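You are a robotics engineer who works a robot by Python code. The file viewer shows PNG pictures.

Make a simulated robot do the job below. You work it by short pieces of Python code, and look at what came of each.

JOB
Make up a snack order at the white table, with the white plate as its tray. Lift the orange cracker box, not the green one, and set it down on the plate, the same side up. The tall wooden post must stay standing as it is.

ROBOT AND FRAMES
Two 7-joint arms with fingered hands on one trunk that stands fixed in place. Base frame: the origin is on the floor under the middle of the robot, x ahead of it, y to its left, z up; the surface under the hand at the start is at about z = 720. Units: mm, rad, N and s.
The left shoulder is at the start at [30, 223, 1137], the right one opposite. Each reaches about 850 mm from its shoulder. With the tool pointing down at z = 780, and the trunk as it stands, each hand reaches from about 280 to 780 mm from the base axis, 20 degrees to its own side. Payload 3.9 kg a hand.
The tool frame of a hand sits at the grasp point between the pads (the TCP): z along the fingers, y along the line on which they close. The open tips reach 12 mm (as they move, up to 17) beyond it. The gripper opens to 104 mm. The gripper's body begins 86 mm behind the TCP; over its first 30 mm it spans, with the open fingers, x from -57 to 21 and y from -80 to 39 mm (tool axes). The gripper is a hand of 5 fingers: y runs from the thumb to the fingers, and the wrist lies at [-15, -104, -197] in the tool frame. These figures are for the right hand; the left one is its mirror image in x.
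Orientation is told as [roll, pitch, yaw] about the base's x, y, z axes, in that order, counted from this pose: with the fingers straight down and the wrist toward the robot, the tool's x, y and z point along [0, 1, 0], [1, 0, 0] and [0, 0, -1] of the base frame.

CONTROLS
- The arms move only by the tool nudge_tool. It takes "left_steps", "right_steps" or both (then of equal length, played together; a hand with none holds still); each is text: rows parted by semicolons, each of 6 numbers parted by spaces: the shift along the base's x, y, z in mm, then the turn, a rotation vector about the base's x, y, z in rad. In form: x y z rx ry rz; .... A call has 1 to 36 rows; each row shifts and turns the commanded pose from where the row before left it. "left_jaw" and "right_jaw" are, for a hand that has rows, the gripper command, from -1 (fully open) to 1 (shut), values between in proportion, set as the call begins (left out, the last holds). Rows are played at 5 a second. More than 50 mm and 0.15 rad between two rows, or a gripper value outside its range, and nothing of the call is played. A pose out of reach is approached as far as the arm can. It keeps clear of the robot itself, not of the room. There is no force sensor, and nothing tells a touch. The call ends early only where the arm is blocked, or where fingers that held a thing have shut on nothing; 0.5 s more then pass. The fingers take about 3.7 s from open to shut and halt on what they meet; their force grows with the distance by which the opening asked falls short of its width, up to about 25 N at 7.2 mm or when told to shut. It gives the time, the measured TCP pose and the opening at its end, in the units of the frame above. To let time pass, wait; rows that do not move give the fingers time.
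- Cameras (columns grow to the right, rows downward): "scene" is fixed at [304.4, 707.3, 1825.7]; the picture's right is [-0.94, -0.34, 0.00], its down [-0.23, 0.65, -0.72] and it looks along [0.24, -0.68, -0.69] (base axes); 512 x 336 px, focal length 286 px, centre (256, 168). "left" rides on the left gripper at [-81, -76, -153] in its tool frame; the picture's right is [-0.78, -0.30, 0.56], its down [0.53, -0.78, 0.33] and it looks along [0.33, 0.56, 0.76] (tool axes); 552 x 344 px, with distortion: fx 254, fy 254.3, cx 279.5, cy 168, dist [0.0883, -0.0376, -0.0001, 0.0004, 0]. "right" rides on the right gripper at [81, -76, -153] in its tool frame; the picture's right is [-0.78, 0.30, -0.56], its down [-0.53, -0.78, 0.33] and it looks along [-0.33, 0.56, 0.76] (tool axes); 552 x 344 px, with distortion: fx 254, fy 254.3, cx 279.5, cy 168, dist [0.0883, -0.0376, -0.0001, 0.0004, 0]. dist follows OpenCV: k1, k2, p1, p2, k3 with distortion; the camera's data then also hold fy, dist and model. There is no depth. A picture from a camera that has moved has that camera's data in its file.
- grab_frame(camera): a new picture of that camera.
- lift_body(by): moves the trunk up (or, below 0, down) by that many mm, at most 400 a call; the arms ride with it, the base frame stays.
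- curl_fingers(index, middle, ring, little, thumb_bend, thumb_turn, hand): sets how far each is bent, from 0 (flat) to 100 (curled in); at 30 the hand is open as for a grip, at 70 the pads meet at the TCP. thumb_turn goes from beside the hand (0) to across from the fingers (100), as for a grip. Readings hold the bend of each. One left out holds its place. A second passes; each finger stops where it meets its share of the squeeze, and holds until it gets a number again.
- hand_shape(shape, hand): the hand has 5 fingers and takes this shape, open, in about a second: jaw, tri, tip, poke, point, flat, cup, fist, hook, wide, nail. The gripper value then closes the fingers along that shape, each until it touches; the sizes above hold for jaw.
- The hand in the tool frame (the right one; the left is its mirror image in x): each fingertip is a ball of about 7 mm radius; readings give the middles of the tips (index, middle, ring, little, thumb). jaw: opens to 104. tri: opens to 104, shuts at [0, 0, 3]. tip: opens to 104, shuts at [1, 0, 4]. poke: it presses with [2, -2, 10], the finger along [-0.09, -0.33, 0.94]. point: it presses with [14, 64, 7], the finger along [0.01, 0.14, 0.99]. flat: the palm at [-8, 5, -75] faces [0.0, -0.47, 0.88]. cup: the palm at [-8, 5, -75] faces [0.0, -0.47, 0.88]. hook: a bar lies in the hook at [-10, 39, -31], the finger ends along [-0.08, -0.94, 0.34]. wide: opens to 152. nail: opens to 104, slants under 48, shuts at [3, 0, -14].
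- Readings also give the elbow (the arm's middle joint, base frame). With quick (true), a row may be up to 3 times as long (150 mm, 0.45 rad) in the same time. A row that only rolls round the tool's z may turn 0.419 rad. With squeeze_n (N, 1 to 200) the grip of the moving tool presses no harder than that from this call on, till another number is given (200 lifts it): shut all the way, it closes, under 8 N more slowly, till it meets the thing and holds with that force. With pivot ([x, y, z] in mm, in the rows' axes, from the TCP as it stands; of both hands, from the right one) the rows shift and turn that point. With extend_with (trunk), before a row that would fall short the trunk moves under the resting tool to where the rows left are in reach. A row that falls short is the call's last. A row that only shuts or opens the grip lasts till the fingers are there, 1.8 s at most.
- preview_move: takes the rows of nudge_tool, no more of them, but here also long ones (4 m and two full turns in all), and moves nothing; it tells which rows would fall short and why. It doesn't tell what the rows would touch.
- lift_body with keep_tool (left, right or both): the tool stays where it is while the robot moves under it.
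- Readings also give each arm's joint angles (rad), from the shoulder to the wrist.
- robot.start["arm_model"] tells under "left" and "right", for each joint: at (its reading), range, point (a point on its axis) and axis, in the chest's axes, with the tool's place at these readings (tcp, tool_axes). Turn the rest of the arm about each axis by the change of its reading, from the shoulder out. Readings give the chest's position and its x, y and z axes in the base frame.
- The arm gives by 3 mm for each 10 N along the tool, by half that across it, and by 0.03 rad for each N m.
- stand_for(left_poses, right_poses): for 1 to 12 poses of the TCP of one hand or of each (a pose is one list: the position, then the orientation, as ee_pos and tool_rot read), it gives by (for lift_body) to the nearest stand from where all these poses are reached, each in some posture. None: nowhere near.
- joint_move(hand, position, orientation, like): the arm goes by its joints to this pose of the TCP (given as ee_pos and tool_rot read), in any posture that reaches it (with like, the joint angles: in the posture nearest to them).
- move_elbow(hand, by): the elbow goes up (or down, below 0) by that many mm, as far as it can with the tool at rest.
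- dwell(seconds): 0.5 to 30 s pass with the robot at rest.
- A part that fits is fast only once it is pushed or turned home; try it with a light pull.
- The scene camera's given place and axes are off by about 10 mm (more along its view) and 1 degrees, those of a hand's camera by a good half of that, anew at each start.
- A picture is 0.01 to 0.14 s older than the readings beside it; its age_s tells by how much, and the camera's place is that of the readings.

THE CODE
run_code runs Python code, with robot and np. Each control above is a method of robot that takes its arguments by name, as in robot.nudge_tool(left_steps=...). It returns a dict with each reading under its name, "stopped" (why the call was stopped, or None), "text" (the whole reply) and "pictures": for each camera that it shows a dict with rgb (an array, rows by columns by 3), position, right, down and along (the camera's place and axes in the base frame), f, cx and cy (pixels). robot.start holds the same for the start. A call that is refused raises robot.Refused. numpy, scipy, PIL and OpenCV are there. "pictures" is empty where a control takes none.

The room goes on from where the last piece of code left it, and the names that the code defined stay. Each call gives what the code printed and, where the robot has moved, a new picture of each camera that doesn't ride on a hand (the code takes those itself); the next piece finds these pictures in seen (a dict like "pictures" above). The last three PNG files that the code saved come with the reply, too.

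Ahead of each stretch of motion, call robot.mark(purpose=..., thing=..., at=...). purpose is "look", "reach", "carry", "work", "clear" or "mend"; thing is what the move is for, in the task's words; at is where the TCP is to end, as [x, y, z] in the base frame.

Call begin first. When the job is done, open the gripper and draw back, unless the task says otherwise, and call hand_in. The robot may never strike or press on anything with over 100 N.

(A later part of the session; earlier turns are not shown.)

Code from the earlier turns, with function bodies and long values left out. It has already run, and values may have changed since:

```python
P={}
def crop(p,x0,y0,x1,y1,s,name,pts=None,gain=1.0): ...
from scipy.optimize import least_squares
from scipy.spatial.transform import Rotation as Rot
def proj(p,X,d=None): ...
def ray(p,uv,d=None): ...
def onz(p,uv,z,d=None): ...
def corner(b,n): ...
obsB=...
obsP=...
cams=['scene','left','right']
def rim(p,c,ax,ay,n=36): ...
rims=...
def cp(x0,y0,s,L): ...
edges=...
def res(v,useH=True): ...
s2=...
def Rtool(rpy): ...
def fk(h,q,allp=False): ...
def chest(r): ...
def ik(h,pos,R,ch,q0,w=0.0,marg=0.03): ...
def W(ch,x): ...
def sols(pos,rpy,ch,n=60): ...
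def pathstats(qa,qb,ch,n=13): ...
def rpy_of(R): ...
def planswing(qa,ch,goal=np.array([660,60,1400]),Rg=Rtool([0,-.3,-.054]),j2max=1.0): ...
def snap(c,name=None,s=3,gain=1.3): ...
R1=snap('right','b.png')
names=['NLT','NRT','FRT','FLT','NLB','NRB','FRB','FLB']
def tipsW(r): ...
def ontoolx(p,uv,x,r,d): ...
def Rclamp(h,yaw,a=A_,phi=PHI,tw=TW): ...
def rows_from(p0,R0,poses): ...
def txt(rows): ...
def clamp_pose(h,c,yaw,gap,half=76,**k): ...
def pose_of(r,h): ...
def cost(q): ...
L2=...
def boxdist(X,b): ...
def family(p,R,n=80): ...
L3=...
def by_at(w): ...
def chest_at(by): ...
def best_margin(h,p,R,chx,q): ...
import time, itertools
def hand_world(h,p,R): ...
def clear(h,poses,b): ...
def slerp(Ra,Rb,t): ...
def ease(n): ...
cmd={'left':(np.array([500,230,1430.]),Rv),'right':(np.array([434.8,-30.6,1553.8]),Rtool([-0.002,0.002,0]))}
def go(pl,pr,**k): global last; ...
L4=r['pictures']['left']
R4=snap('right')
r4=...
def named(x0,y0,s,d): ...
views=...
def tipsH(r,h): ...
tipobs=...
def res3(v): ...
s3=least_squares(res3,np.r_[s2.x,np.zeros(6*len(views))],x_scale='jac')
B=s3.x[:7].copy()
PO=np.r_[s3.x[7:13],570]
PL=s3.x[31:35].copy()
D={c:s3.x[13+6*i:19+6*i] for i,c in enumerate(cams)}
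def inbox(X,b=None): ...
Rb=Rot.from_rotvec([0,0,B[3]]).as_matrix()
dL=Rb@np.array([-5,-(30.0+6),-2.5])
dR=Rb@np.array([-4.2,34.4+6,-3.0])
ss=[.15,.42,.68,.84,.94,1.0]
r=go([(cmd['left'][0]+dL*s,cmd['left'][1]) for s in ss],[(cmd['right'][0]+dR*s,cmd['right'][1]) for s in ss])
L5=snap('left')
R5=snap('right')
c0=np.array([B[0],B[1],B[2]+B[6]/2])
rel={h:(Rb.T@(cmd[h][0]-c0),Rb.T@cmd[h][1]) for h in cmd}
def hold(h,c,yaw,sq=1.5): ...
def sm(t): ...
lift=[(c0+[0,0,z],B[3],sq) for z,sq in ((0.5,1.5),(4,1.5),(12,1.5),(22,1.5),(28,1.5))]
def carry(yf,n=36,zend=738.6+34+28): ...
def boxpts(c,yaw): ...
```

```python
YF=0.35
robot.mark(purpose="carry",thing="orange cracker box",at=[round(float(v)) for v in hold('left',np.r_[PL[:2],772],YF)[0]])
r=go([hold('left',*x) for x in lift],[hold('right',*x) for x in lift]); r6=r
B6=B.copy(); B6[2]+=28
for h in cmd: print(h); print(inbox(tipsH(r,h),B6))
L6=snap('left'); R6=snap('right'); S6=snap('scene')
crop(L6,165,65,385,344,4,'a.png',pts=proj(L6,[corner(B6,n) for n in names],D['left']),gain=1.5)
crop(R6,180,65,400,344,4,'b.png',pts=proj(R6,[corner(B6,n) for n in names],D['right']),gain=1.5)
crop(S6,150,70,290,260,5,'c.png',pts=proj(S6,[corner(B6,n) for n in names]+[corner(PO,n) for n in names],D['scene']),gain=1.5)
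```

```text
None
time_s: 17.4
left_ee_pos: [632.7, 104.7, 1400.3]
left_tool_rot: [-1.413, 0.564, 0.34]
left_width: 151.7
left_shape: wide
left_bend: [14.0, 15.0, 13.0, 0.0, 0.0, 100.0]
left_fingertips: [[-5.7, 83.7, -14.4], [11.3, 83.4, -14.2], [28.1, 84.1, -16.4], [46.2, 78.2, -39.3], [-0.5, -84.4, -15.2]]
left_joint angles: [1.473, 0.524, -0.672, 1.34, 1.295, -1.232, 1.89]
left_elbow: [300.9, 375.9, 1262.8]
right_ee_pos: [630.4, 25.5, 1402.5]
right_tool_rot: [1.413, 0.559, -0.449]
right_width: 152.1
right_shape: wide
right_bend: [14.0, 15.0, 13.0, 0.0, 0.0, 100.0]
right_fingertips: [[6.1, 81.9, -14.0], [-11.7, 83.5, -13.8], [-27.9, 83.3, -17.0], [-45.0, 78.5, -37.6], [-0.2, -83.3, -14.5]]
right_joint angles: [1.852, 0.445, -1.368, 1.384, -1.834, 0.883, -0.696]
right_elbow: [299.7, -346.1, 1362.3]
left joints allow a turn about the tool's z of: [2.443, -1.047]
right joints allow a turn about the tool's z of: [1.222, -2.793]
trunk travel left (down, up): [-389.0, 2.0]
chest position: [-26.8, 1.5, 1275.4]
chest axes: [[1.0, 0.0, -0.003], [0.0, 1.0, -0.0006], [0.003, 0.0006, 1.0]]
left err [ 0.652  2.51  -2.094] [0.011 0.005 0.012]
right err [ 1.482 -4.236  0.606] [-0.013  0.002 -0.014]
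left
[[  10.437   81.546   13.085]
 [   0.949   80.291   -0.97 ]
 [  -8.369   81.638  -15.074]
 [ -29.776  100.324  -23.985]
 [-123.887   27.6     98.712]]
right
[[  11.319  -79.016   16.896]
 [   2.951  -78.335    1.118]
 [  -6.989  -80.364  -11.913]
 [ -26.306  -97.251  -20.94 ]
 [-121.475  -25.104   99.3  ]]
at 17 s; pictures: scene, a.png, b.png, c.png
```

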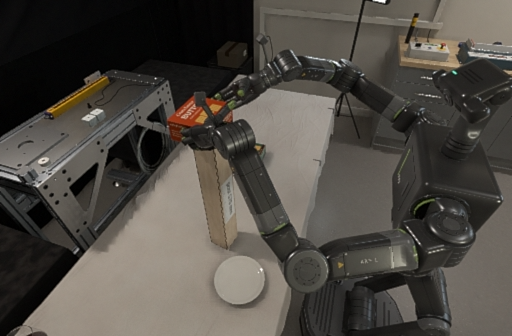

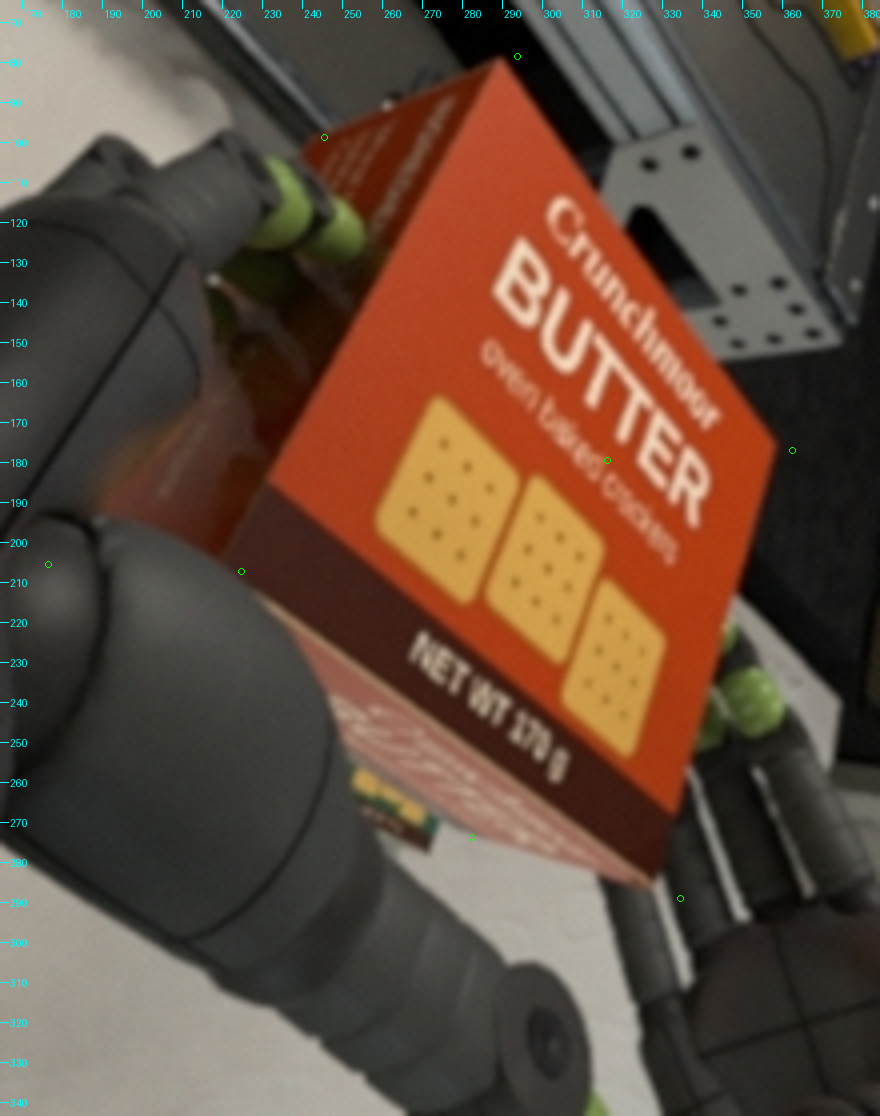

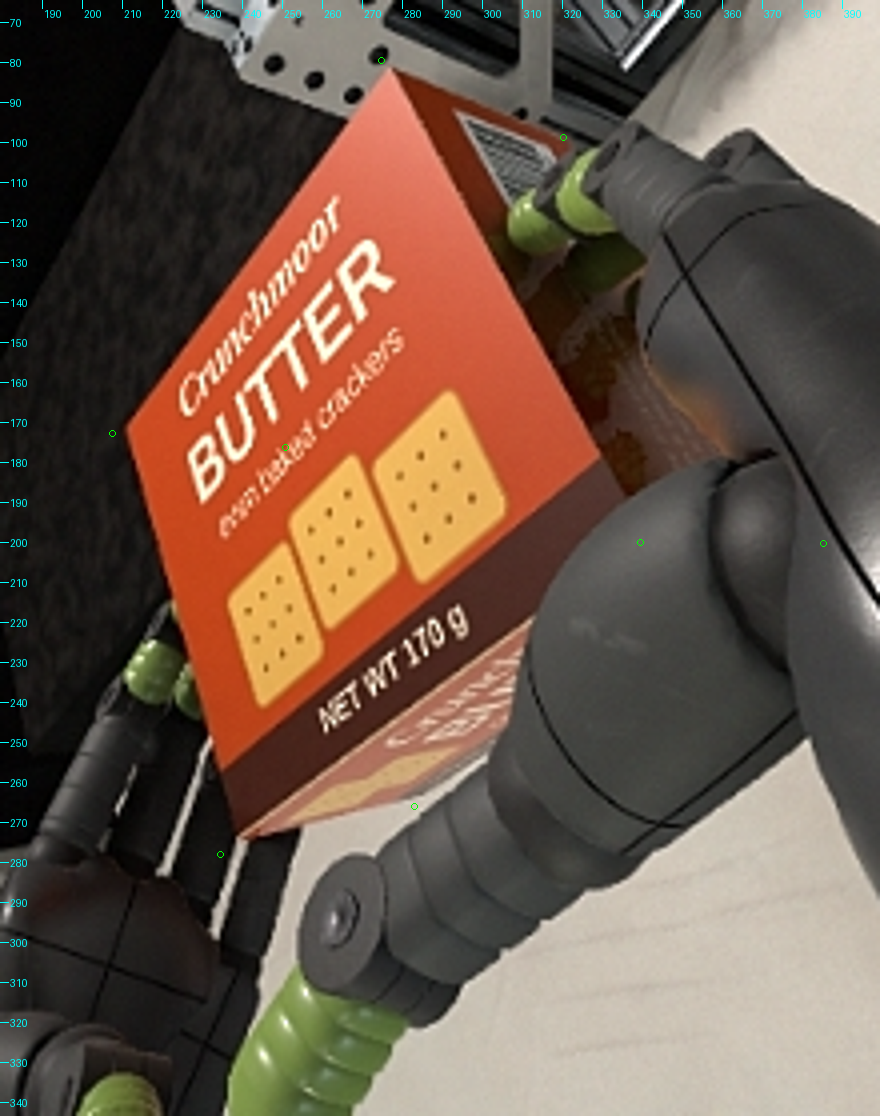

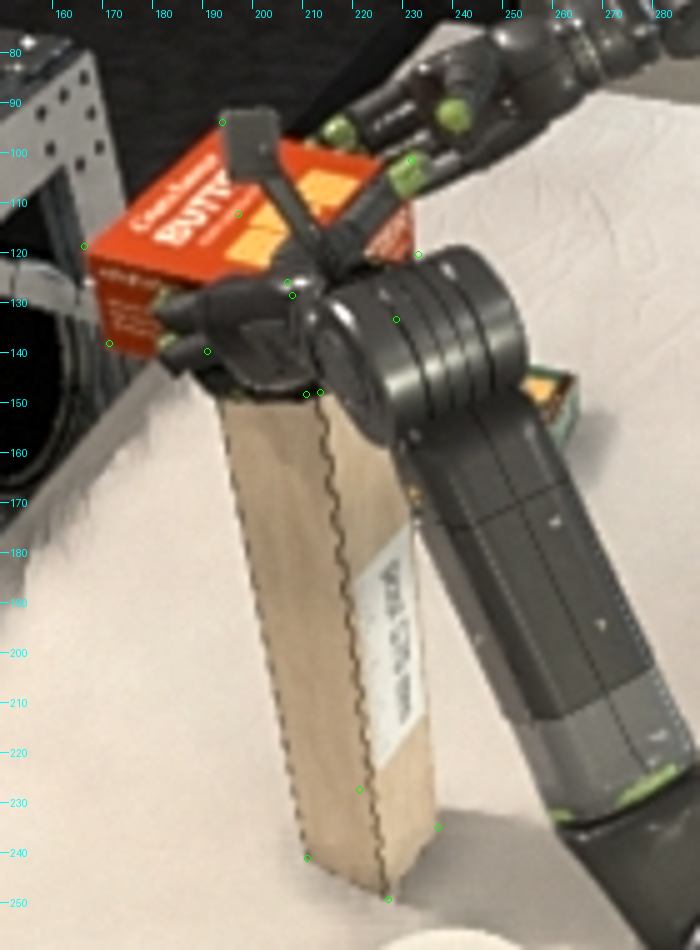

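```python
def carry(yf,n=36,zend=738.6+34+30):
    out=[]; a=c0+[0,0,28]
    for t in np.arange(1,n+1)/n:
        hh=sm(t/.42); v=sm((t-.27)/.73)
        xy=a[:2]+(PL[:2]-a[:2])*hh+np.array([-8,6])*np.sin(np.pi*v)
        out.append((np.r_[xy,a[2]+(zend-a[2])*v],B[3]+(yf-B[3])*sm(t/.62),1.5))
    return out
tr=carry(YF); ps={h:[hold(h,*x) for x in tr] for h in cmd}
print(min(boxdist(boxpts(x[0],x[1]),PO).min() for x in tr),clear('right',ps['right'],PO))
t=robot.preview_move(left_steps=txt(rows_from(*cmd['left'],ps['left'])),right_steps=txt(rows_from(*cmd['right'],ps['right'])))['text']; print(t)
if t.startswith('every'):
    r=go(ps['left'],ps['right']); r7=r
    B7=B.copy(); B7[:2]=tr[-1][0][:2]; B7[2]=tr[-1][0][2]-B[6]/2; B7[3]=YF
    for h in cmd: print(h); print(inbox(tipsH(r,h),B7))
    L7=snap('left'); R7=snap('right'); S7=snap('scene')
    th=np.linspace(0,2*np.pi,24,endpoint=False); ring=np.c_[PL[0]+PL[3]*np.cos(th),PL[1]+PL[3]*np.sin(th),np.full(24,PL[2])]
    X=np.r_[[corner(B7,n) for n in names],ring]
    crop(L7,125,55,405,344,4,'a.png',pts=proj(L7,X,D['left']),gain=1.5)
    crop(R7,160,55,440,344,4,'b.png',pts=proj(R7,X,D['right']),gain=1.5)
    crop(S7,190,215,320,335,8,'c.png',pts=proj(S7,X,D['scene']),gain=1.4)
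```

```text
26.860247483179172 32.243143531202584
every row is in reach
left fingertips at the last pose, as now bent (base frame): [[514.0, 296.0, 818.0], [507.0, 293.0, 803.0], [497.0, 292.0, 789.0], [471.0, 301.0, 780.0], [405.0, 203.0, 902.0]]
right fingertips at the last pose, as now bent (base frame): [[566.0, 153.0, 820.0], [559.0, 151.0, 805.0], [549.0, 146.0, 792.0], [536.0, 123.0, 782.0], [424.0, 155.0, 903.0]]
None
time_s: 25.2
left_ee_pos: [466.6, 240.7, 853.6]
left_tool_rot: [-1.414, 0.562, 0.739]
left_width: 152.1
left_shape: wide
left_bend: [14.0, 16.0, 13.0, 0.0, 0.0, 100.0]
left_fingertips: [[-6.2, 82.8, -14.7], [11.4, 82.0, -12.7], [28.1, 84.1, -16.4], [46.2, 78.2, -39.3], [-0.5, -84.4, -15.2]]
left_joint angles: [-0.091, 0.723, -0.426, 1.674, 0.194, -0.18, 2.421]
left_elbow: [7.3, 432.4, 1023.9]
right_ee_pos: [496.9, 163.8, 855.0]
right_tool_rot: [1.411, 0.56, -0.053]
right_width: 152.1
right_shape: wide
right_bend: [14.0, 16.0, 13.0, 0.0, 0.0, 100.0]
right_fingertips: [[6.3, 83.1, -14.7], [-10.5, 83.4, -13.8], [-27.9, 83.3, -17.0], [-45.0, 78.5, -37.6], [-0.2, -83.3, -14.5]]
right_joint angles: [0.819, 0.161, -1.517, 1.068, -2.494, 0.045, -0.902]
right_elbow: [249.1, -258.9, 1054.6]
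left joints allow a turn about the tool's z of: [2.094, -0.698]
right joints allow a turn about the tool's z of: [0.349, -0.873]
trunk travel left (down, up): [-389.0, 2.0]
chest position: [-29.1, 2.4, 1274.1]
chest axes: [[1.0, 0.0, -0.0011], [0.0, 1.0, -0.0015], [0.0011, 0.0015, 1.0]]
left err [-0.923  2.624 -2.252] [0.009 0.007 0.009]
right err [ 3.841 -6.398 -0.352] [-0.014 -0.002 -0.02 ]
left
[[   9.655   81.586   14.002]
 [   0.01    78.468   -0.546]
 [  -8.569   81.72   -15.134]
 [ -29.891  100.48   -24.093]
 [-124.52    28.085   98.401]]
right
[[  11.558  -83.678   15.51 ]
 [   2.917  -81.934    1.177]
 [  -7.63   -83.882  -12.893]
 [ -27.062 -100.664  -21.87 ]
 [-121.61   -27.814   98.435]]
at 25 s; pictures: scene, a.png, b.png, c.png
```

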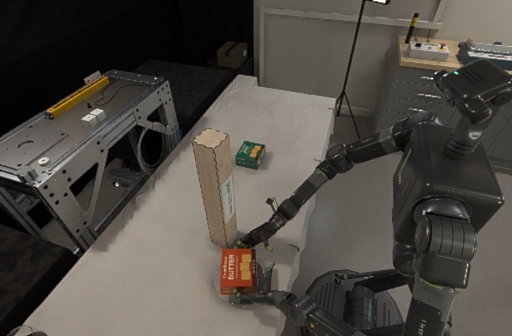

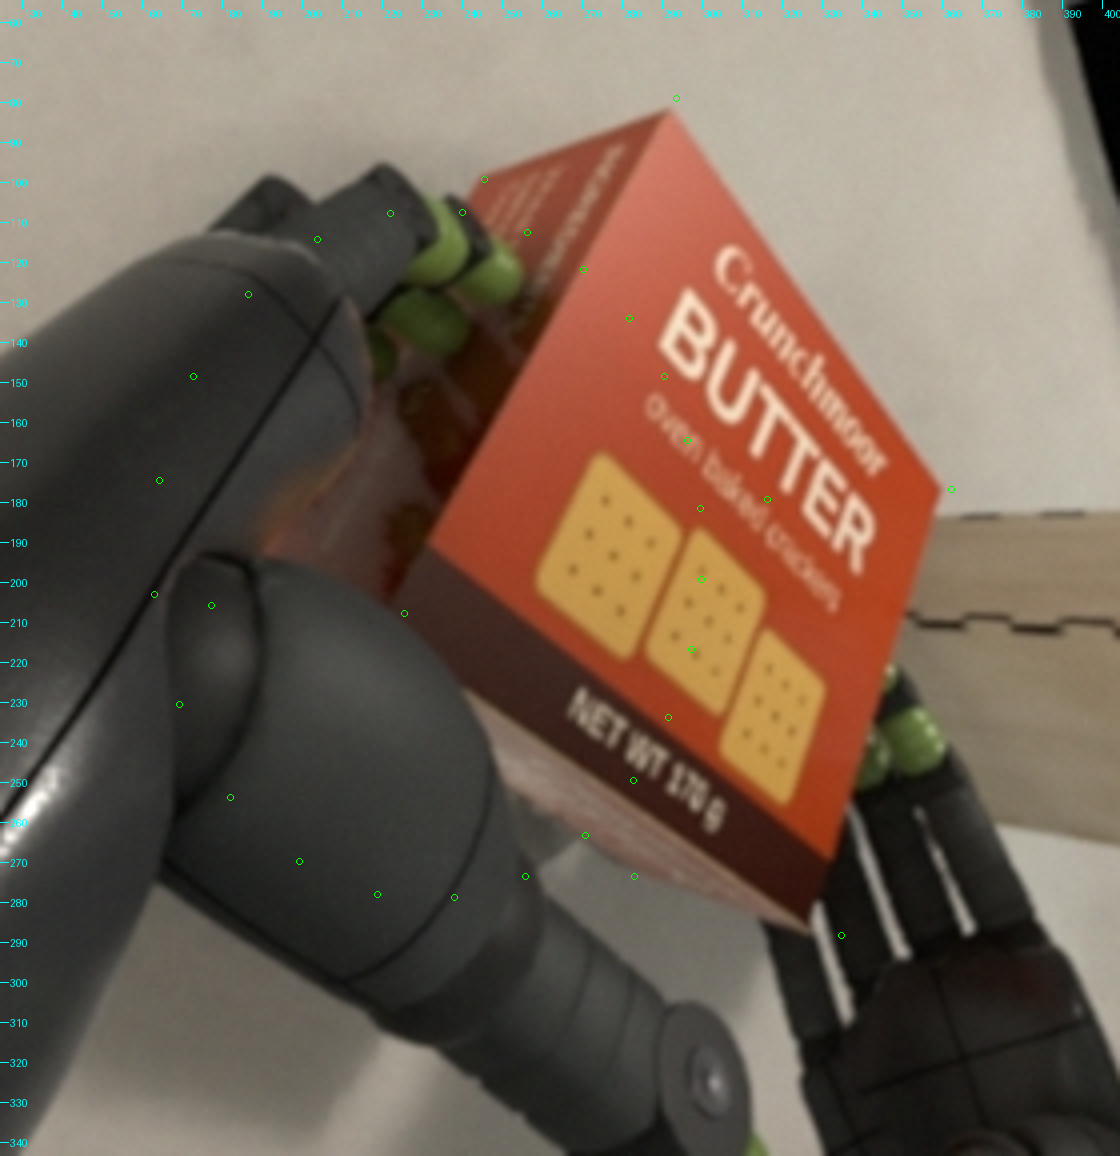

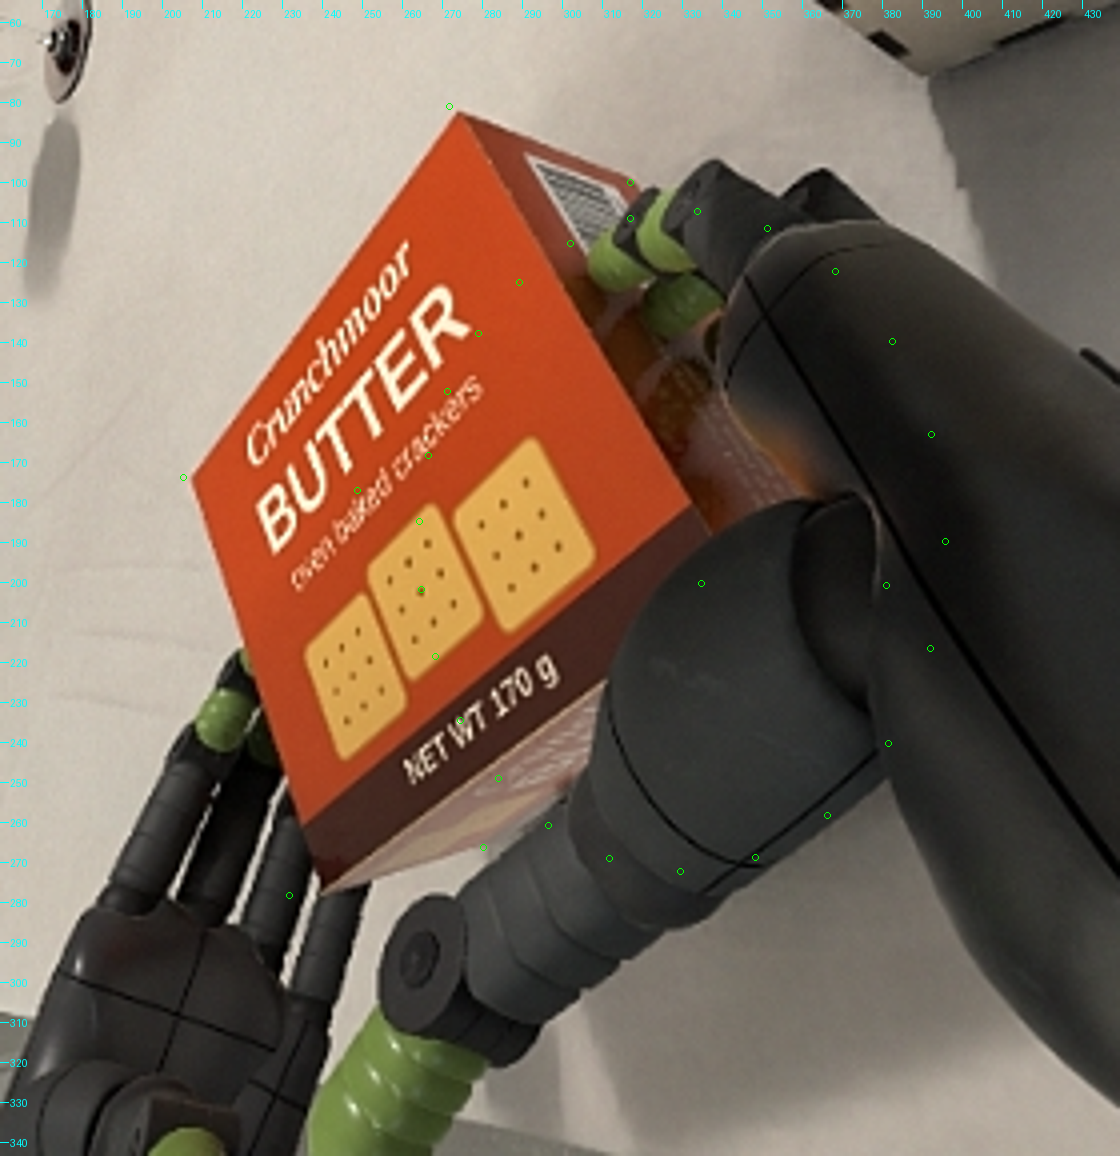

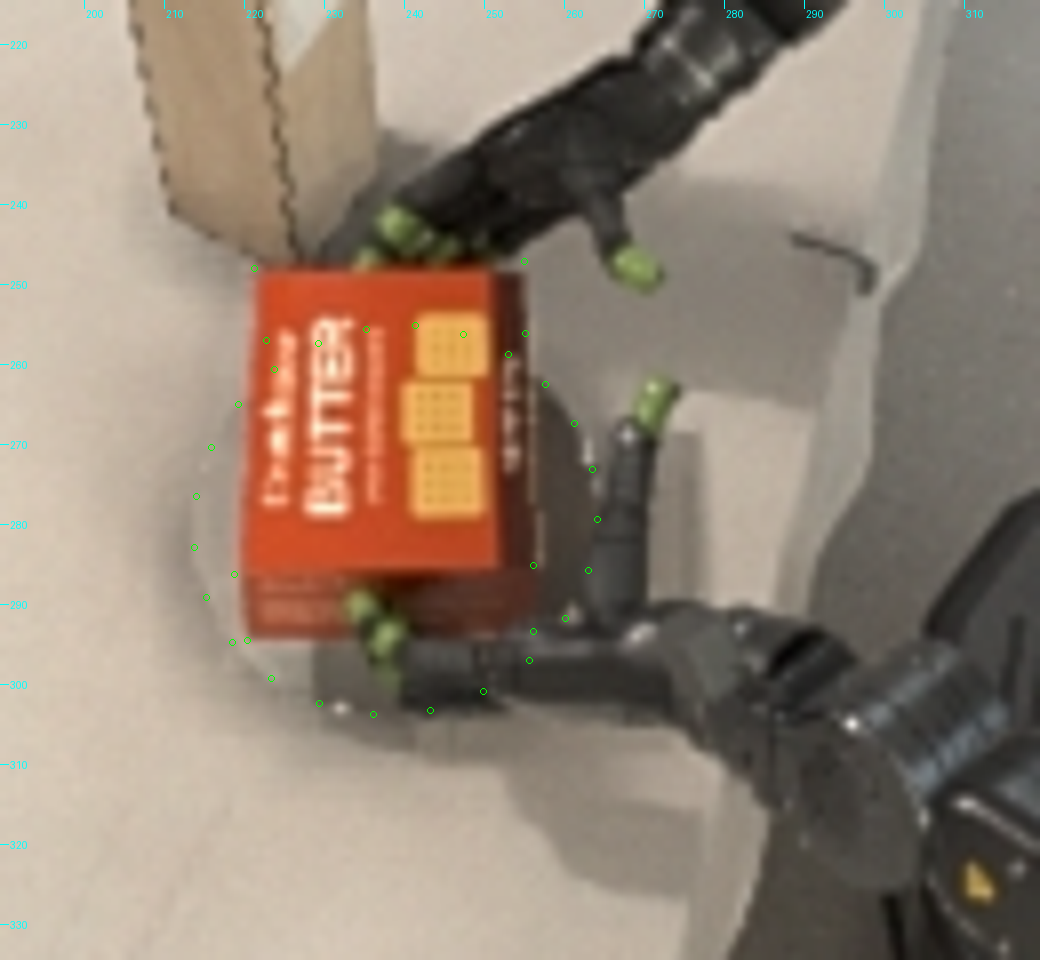

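```python
cA=tr[-1][0]
dn=[(cA+np.array([1.5*s,0.5*s,-30*s]),YF,1.5) for s in (.2,.5,.75,.9,1.0)]
ps={h:[hold(h,*x) for x in dn] for h in cmd}
t=robot.preview_move(left_steps=txt(rows_from(*cmd['left'],ps['left'])),right_steps=txt(rows_from(*cmd['right'],ps['right'])))['text']; print(t)
if t.startswith('every'):
    r=go(ps['left'],ps['right']); r8=r
    B8=B7.copy(); B8[:2]=dn[-1][0][:2]; B8[2]=dn[-1][0][2]-B[6]/2
    for h in cmd: print(h); print(inbox(tipsH(r,h),B8))
    L8=snap('left'); R8=snap('right'); S8=snap('scene')
    X=np.r_[[corner(B8,n) for n in names],ring]
    crop(L8,125,55,405,344,4,'a.png',pts=proj(L8,X,D['left']),gain=1.5)
    crop(R8,160,55,440,344,4,'b.png',pts=proj(R8,X,D['right']),gain=1.5)
    crop(S8,190,215,320,335,8,'c.png',pts=proj(S8,X,D['scene']),gain=1.4)
```

```text
every row is in reach
left fingertips at the last pose, as now bent (base frame): [[516.0, 298.0, 788.0], [508.0, 292.0, 774.0], [498.0, 292.0, 759.0], [473.0, 302.0, 750.0], [407.0, 204.0, 872.0]]
right fingertips at the last pose, as now bent (base frame): [[569.0, 153.0, 790.0], [560.0, 152.0, 775.0], [551.0, 147.0, 762.0], [538.0, 124.0, 752.0], [425.0, 156.0, 873.0]]
None
time_s: 26.8
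left_ee_pos: [467.5, 241.8, 826.4]
left_tool_rot: [-1.414, 0.554, 0.74]
left_width: 151.4
left_shape: wide
left_bend: [14.0, 16.0, 13.0, 0.0, 0.0, 100.0]
left_fingertips: [[-6.2, 82.8, -14.7], [8.9, 83.7, -12.7], [28.1, 84.1, -16.4], [46.2, 78.2, -39.3], [-0.5, -84.4, -15.2]]
left_joint angles: [-0.07, 0.674, -0.445, 1.564, 0.185, -0.103, 2.388]
left_elbow: [10.5, 421.9, 1010.1]
right_ee_pos: [496.8, 164.5, 827.6]
right_tool_rot: [1.408, 0.553, -0.054]
right_width: 151.2
right_shape: wide
right_bend: [14.0, 17.0, 13.0, 0.0, 0.0, 100.0]
right_fingertips: [[6.3, 83.1, -14.7], [-10.3, 82.0, -11.8], [-27.9, 83.3, -17.0], [-45.0, 78.5, -37.6], [-0.2, -83.3, -14.5]]
right_joint angles: [0.819, 0.105, -1.59, 0.929, -2.466, -0.059, -0.895]
right_elbow: [248.7, -239.2, 1052.1]
left joints allow a turn about the tool's z of: [1.571, -0.524]
right joints allow a turn about the tool's z of: [0.349, -0.698]
trunk travel left (down, up): [-389.0, 2.0]
chest position: [-31.0, 2.1, 1273.0]
chest axes: [[1.0, 0.0, -0.0002], [0.0, 1.0, -0.0012], [0.0002, 0.0012, 1.0]]
left err [-1.523  3.224  0.548] [0.015 0.001 0.01 ]
right err [ 2.241 -6.198  2.248] [-0.017 -0.009 -0.02 ]
left
[[   9.528   82.531   17.4  ]
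 [   2.681   80.13     3.977]
 [  -8.48    82.735  -11.87 ]
 [ -29.754  101.502  -20.929]
 [-125.214   28.641  100.641]]
right
[[  10.347  -83.091   18.67 ]
 [   1.415  -79.086    4.909]
 [  -8.686  -83.45    -9.836]
 [ -28.059 -100.289  -18.832]
 [-123.302  -26.884  100.585]]
at 27 s; pictures: scene, a.png, b.png, c.png
```

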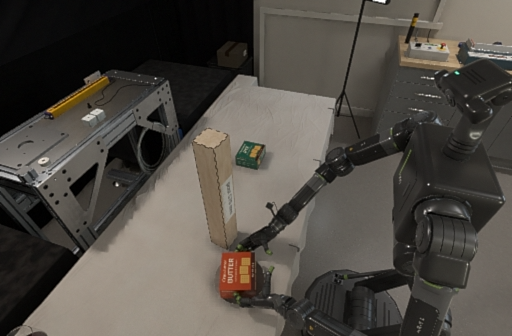

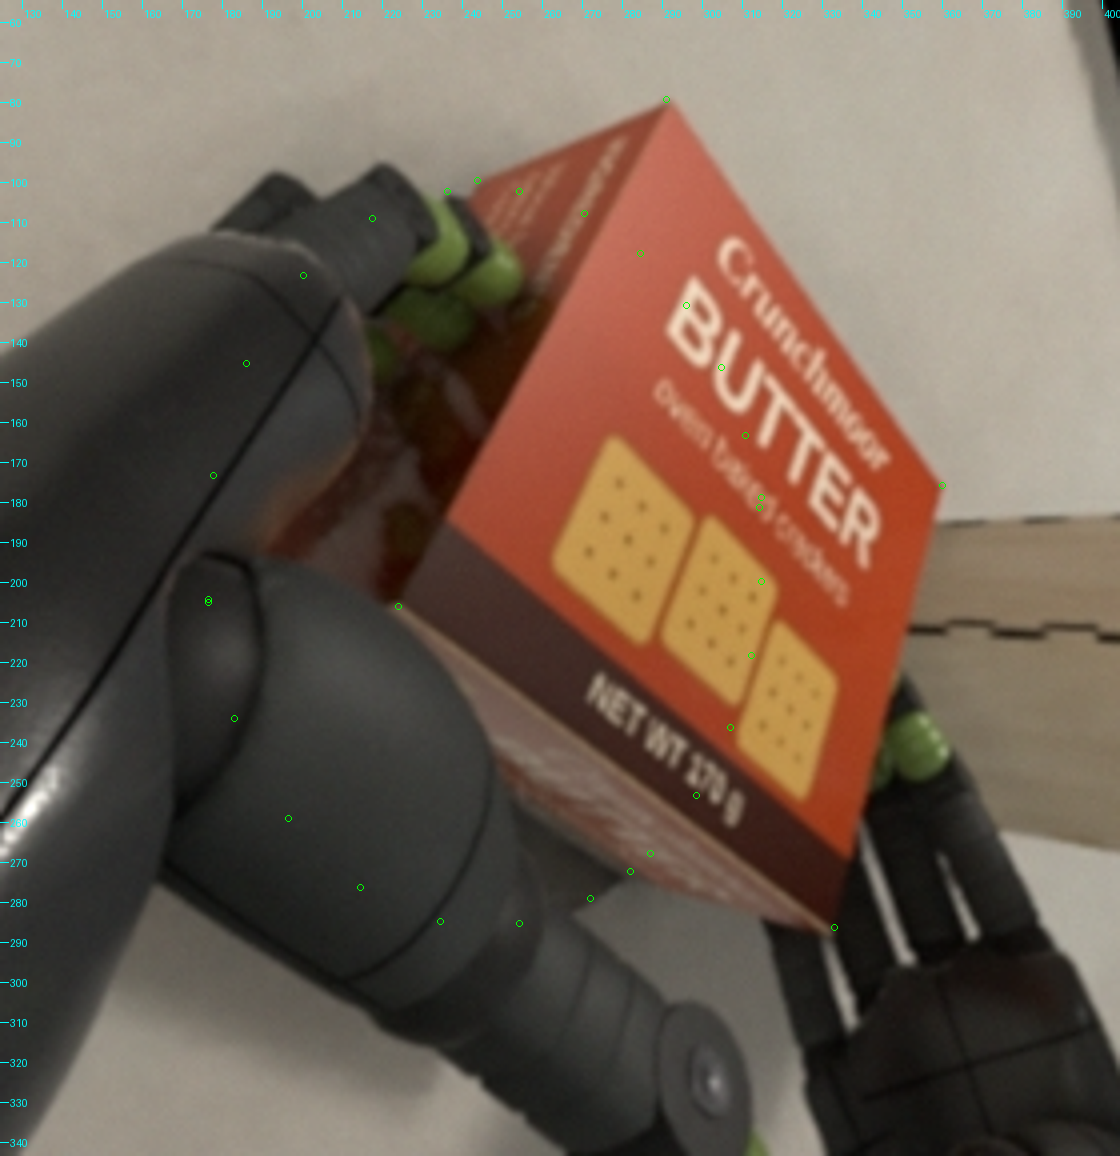

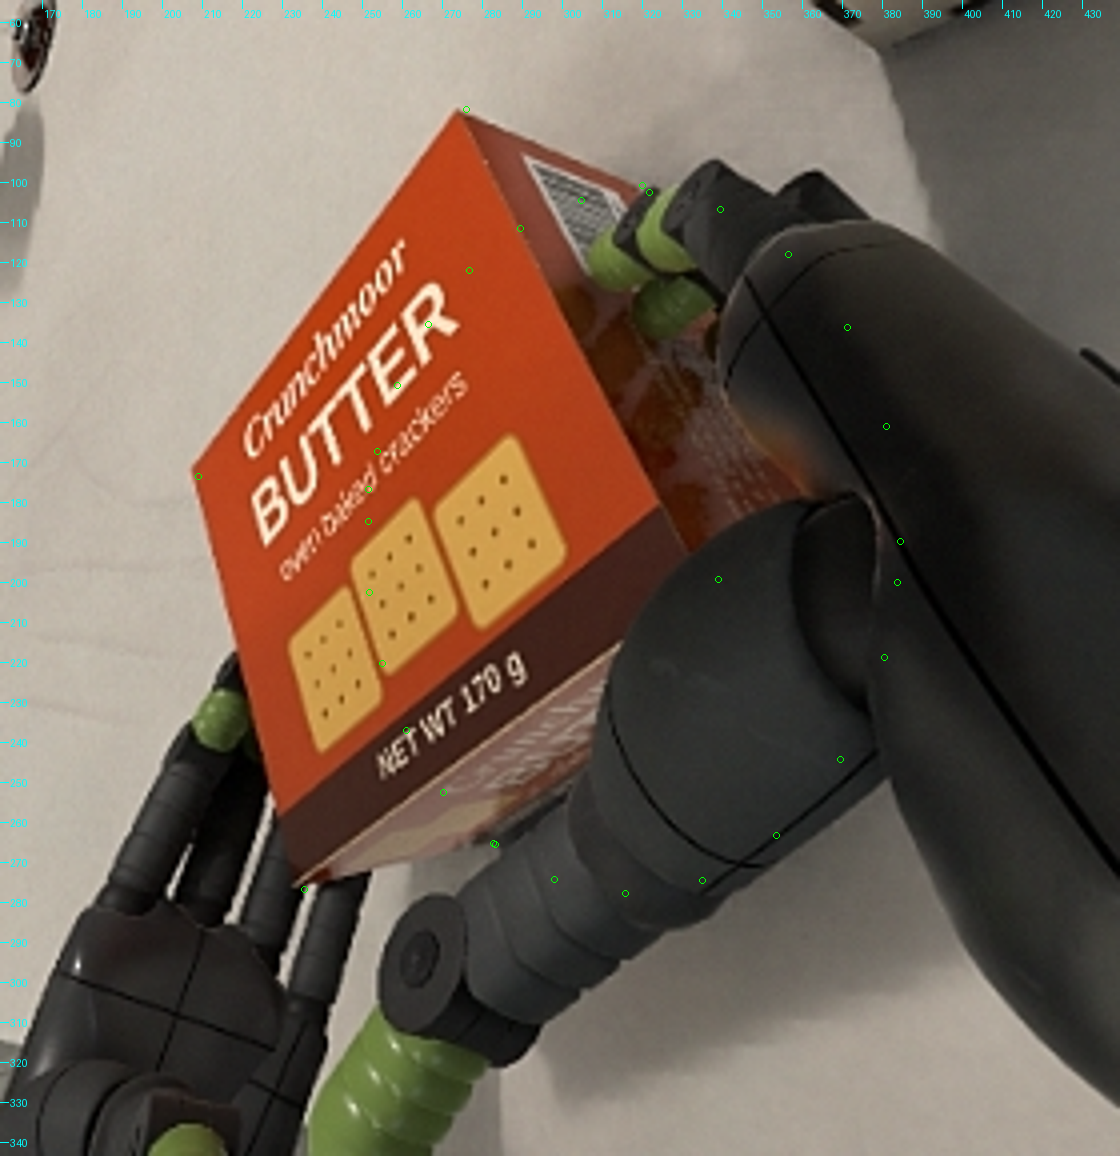

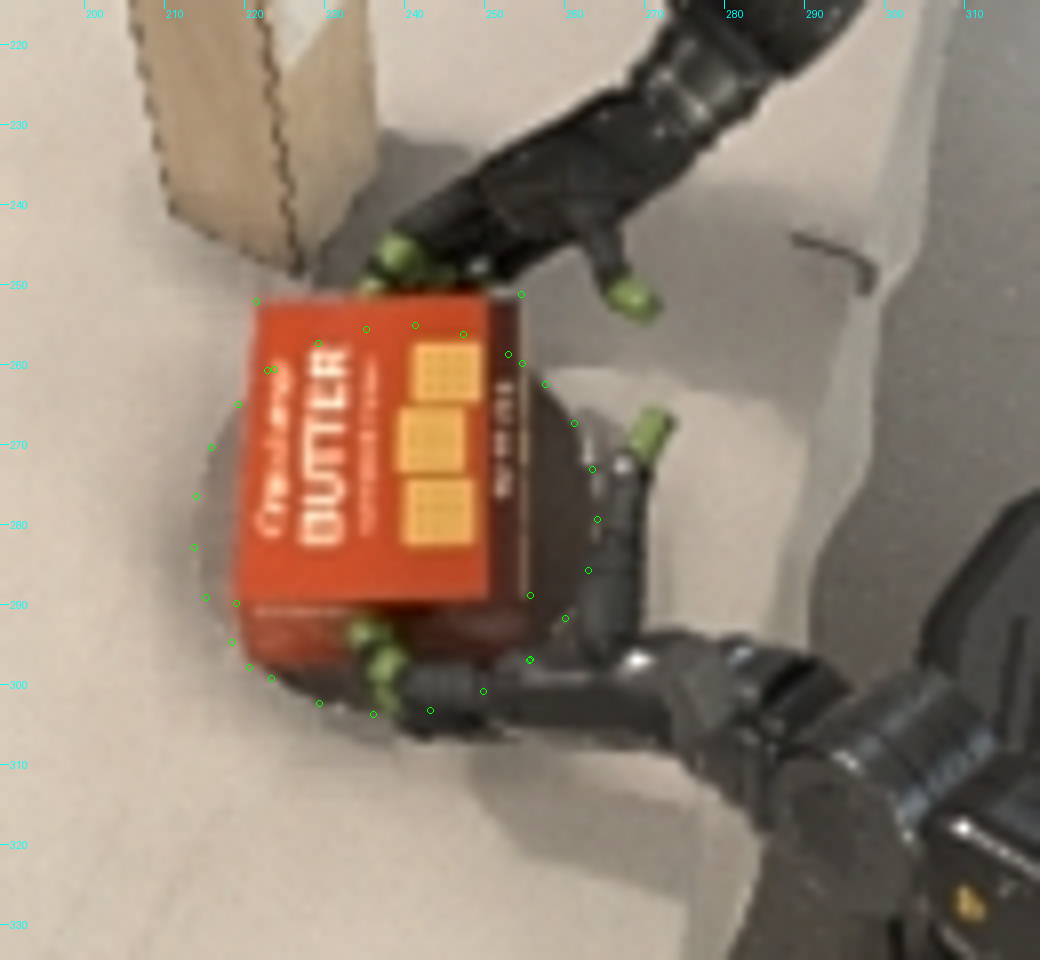

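```python
cE=dn[-1][0]; Rz=Rot.from_rotvec([0,0,YF]).as_matrix()
key=[(0,1,3),(0,3,9),(-1,6,17),(-6,16,26),(-17,36,33),(-33,64,38),(-50,94,41),(-64,120,43),(-74,138,44),(-78,146,45)]
out=[(cE+np.array([x,0,z]),YF,1.5-g) for x,z,g in key]
ps={h:[hold(h,*x) for x in out] for h in cmd}
print([int(clear('right',[p],PO)) for p in ps['right']],[[int(clear(h,[p],B8)) for p in ps[h]] for h in cmd])
t=robot.preview_move(left_steps=txt(rows_from(*cmd['left'],ps['left'])),right_steps=txt(rows_from(*cmd['right'],ps['right'])))['text']; print(t)
if t.startswith('every') and clear('right',ps['right'],PO)>35:
    robot.mark(purpose="clear",thing="orange cracker box",at=[round(float(v)) for v in ps['left'][-1][0]])
    r=go(ps['left'],ps['right']); r9=r
    L9=snap('left','a.png'); R9=snap('right','b.png'); S9=snap('scene')
    X=np.r_[[corner(B8,n) for n in names],ring,[corner(PO,n) for n in names]]
    crop(S9,170,115,320,335,5,'c.png',pts=proj(S9,X,D['scene']),gain=1.4)
```

```text
[63, 60, 57, 56, 62, 75, 91, 103, 113, 116] [[-5, 0, 8, 19, 30, 45, 68, 90, 107, 116], [-8, -2, 4, 11, 15, 21, 43, 66, 84, 92]]
every row is in reach
left fingertips at the last pose, as now bent (base frame): [[422.0, 340.0, 934.0], [416.0, 335.0, 921.0], [405.0, 334.0, 905.0], [379.0, 344.0, 896.0], [313.0, 246.0, 1018.0]]
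right fingertips at the last pose, as now bent (base frame): [[506.0, 111.0, 936.0], [496.0, 112.0, 923.0], [488.0, 104.0, 908.0], [475.0, 81.0, 898.0], [362.0, 114.0, 1019.0]]
None
time_s: 30.0
left_ee_pos: [375.6, 280.0, 970.7]
left_tool_rot: [-1.429, 0.565, 0.72]
left_width: 151.6
left_shape: wide
left_bend: [14.0, 16.0, 13.0, 0.0, 0.0, 100.0]
left_fingertips: [[-6.2, 82.8, -14.7], [11.0, 82.5, -13.4], [28.1, 84.1, -16.4], [46.2, 78.2, -39.3], [-0.5, -84.4, -15.2]]
left_joint angles: [-0.641, 0.976, 0.051, 2.175, 0.265, -0.257, 2.534]
left_elbow: [-83.3, 493.8, 1113.4]
right_ee_pos: [433.6, 125.9, 973.8]
right_tool_rot: [1.425, 0.559, -0.03]
right_width: 151.9
right_shape: wide
right_bend: [14.0, 16.0, 13.0, 0.0, 0.0, 100.0]
right_fingertips: [[6.3, 83.1, -14.7], [-11.4, 82.7, -12.9], [-27.9, 83.3, -17.0], [-45.0, 78.5, -37.6], [-0.2, -83.3, -14.5]]
right_joint angles: [0.702, 0.426, -1.232, 1.738, -2.615, 0.482, -0.88]
right_elbow: [214.5, -340.5, 1047.0]
left joints allow a turn about the tool's z of: [6.283, -0.698]
right joints allow a turn about the tool's z of: [2.793, -2.618]
trunk travel left (down, up): [-389.0, 2.0]
chest position: [-31.2, 2.4, 1272.7]
chest axes: [[1.0, 0.0, -0.0001], [0.0, 1.0, -0.0014], [0.0001, 0.0014, 1.0]]
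left err [ 0.007 -0.847 -1.152] [-0.002  0.001 -0.002]
right err [ 1.611 -2.527  2.448] [-0.003 -0.004 -0.005]
at 30 s; pictures: scene, a.png, b.png, c.png
```

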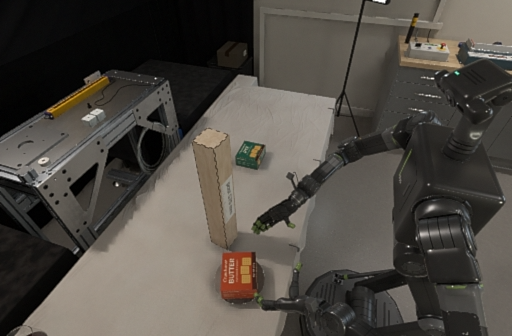

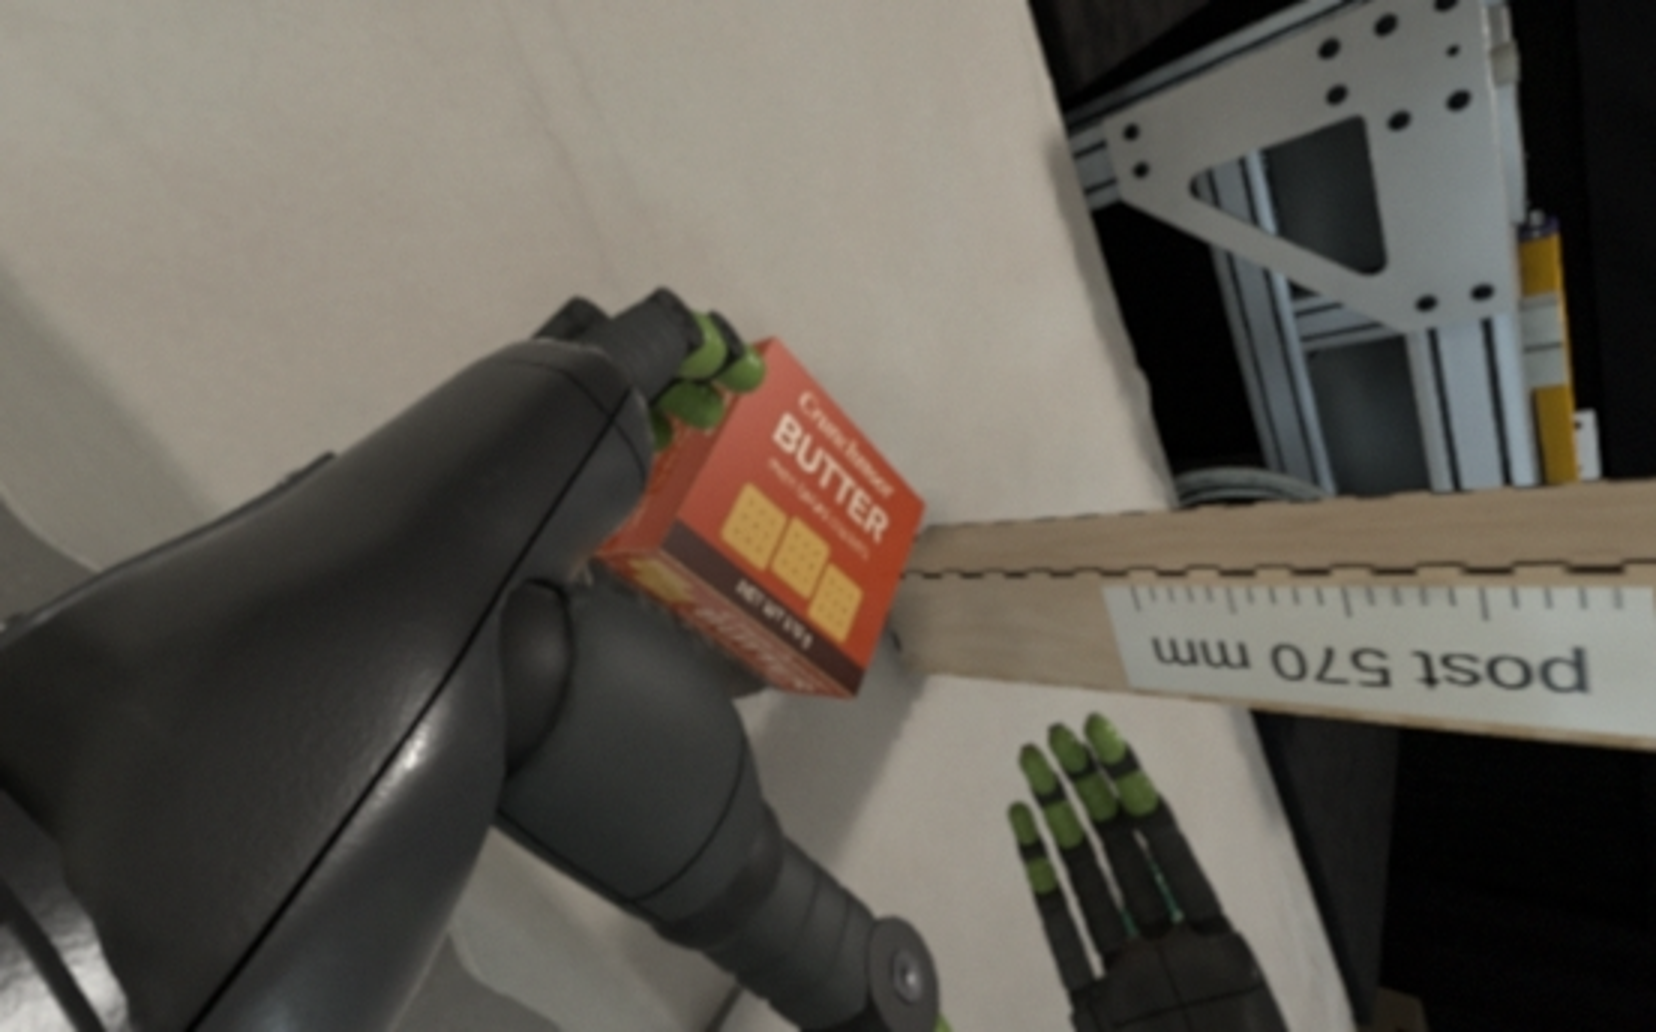

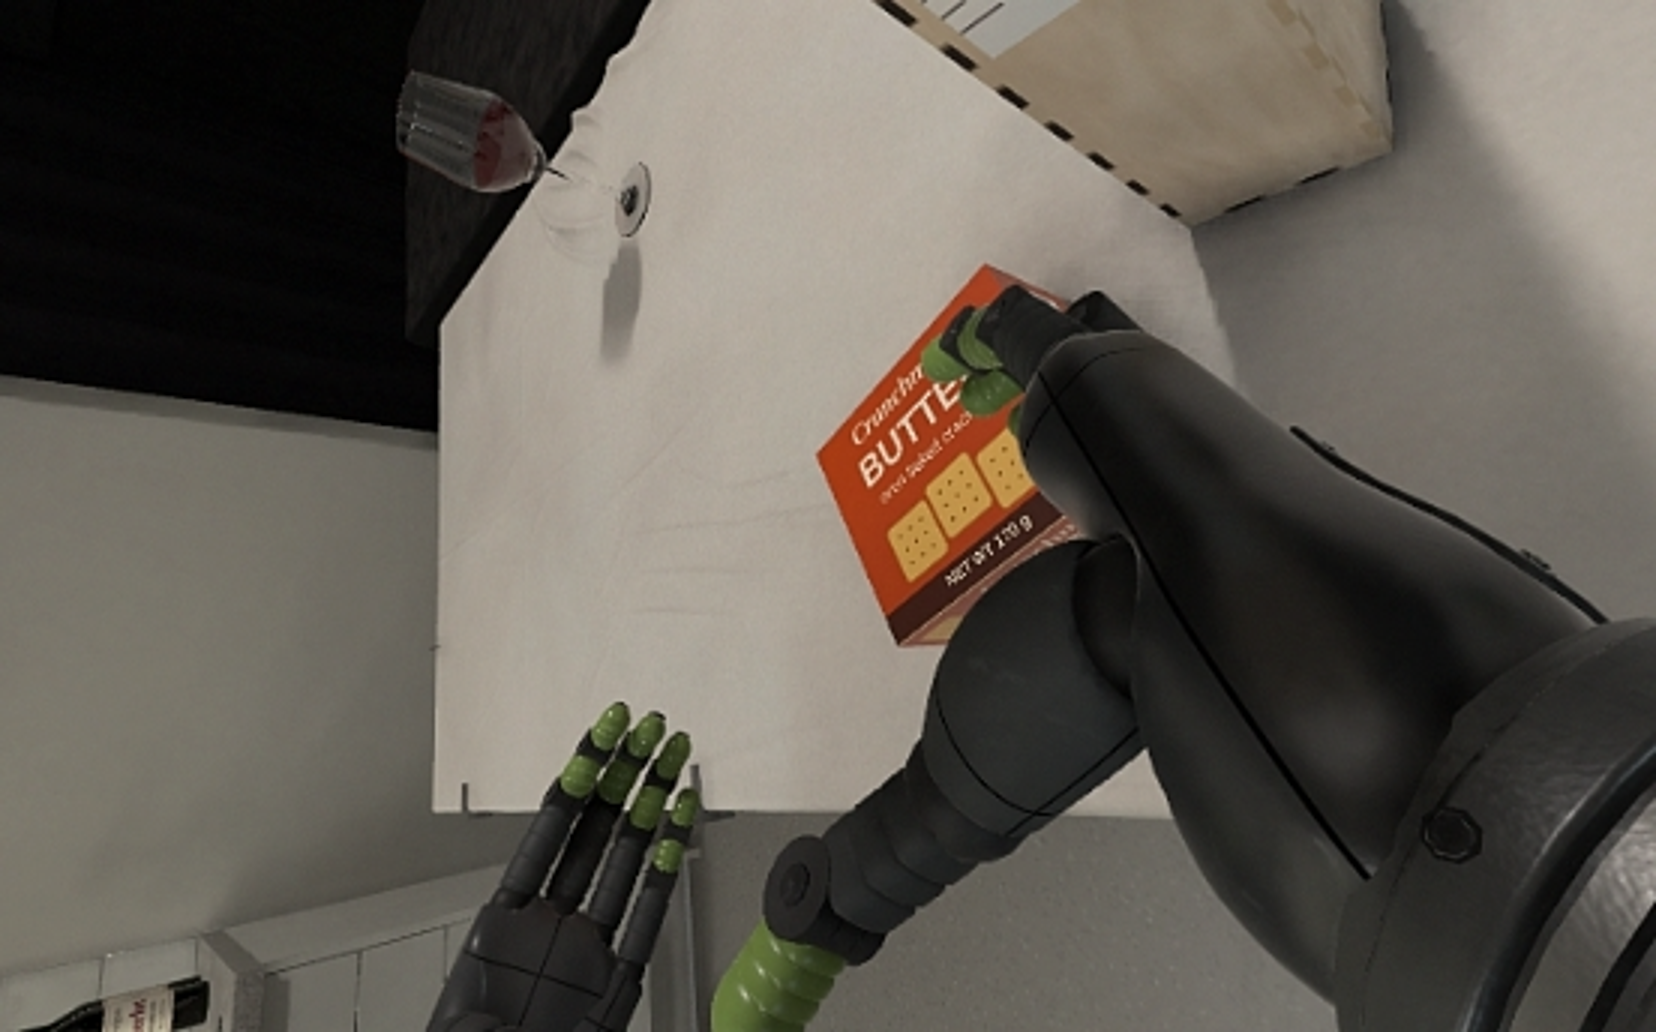

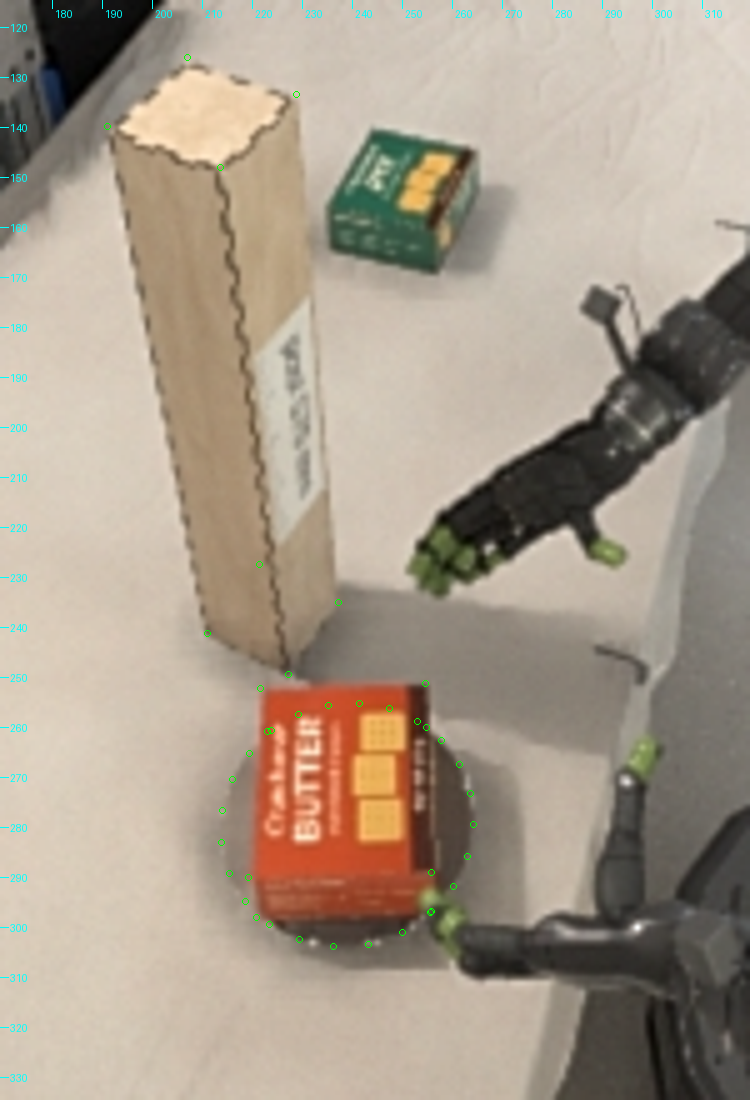

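Request:
hand_in()

```text
Handed in.
```

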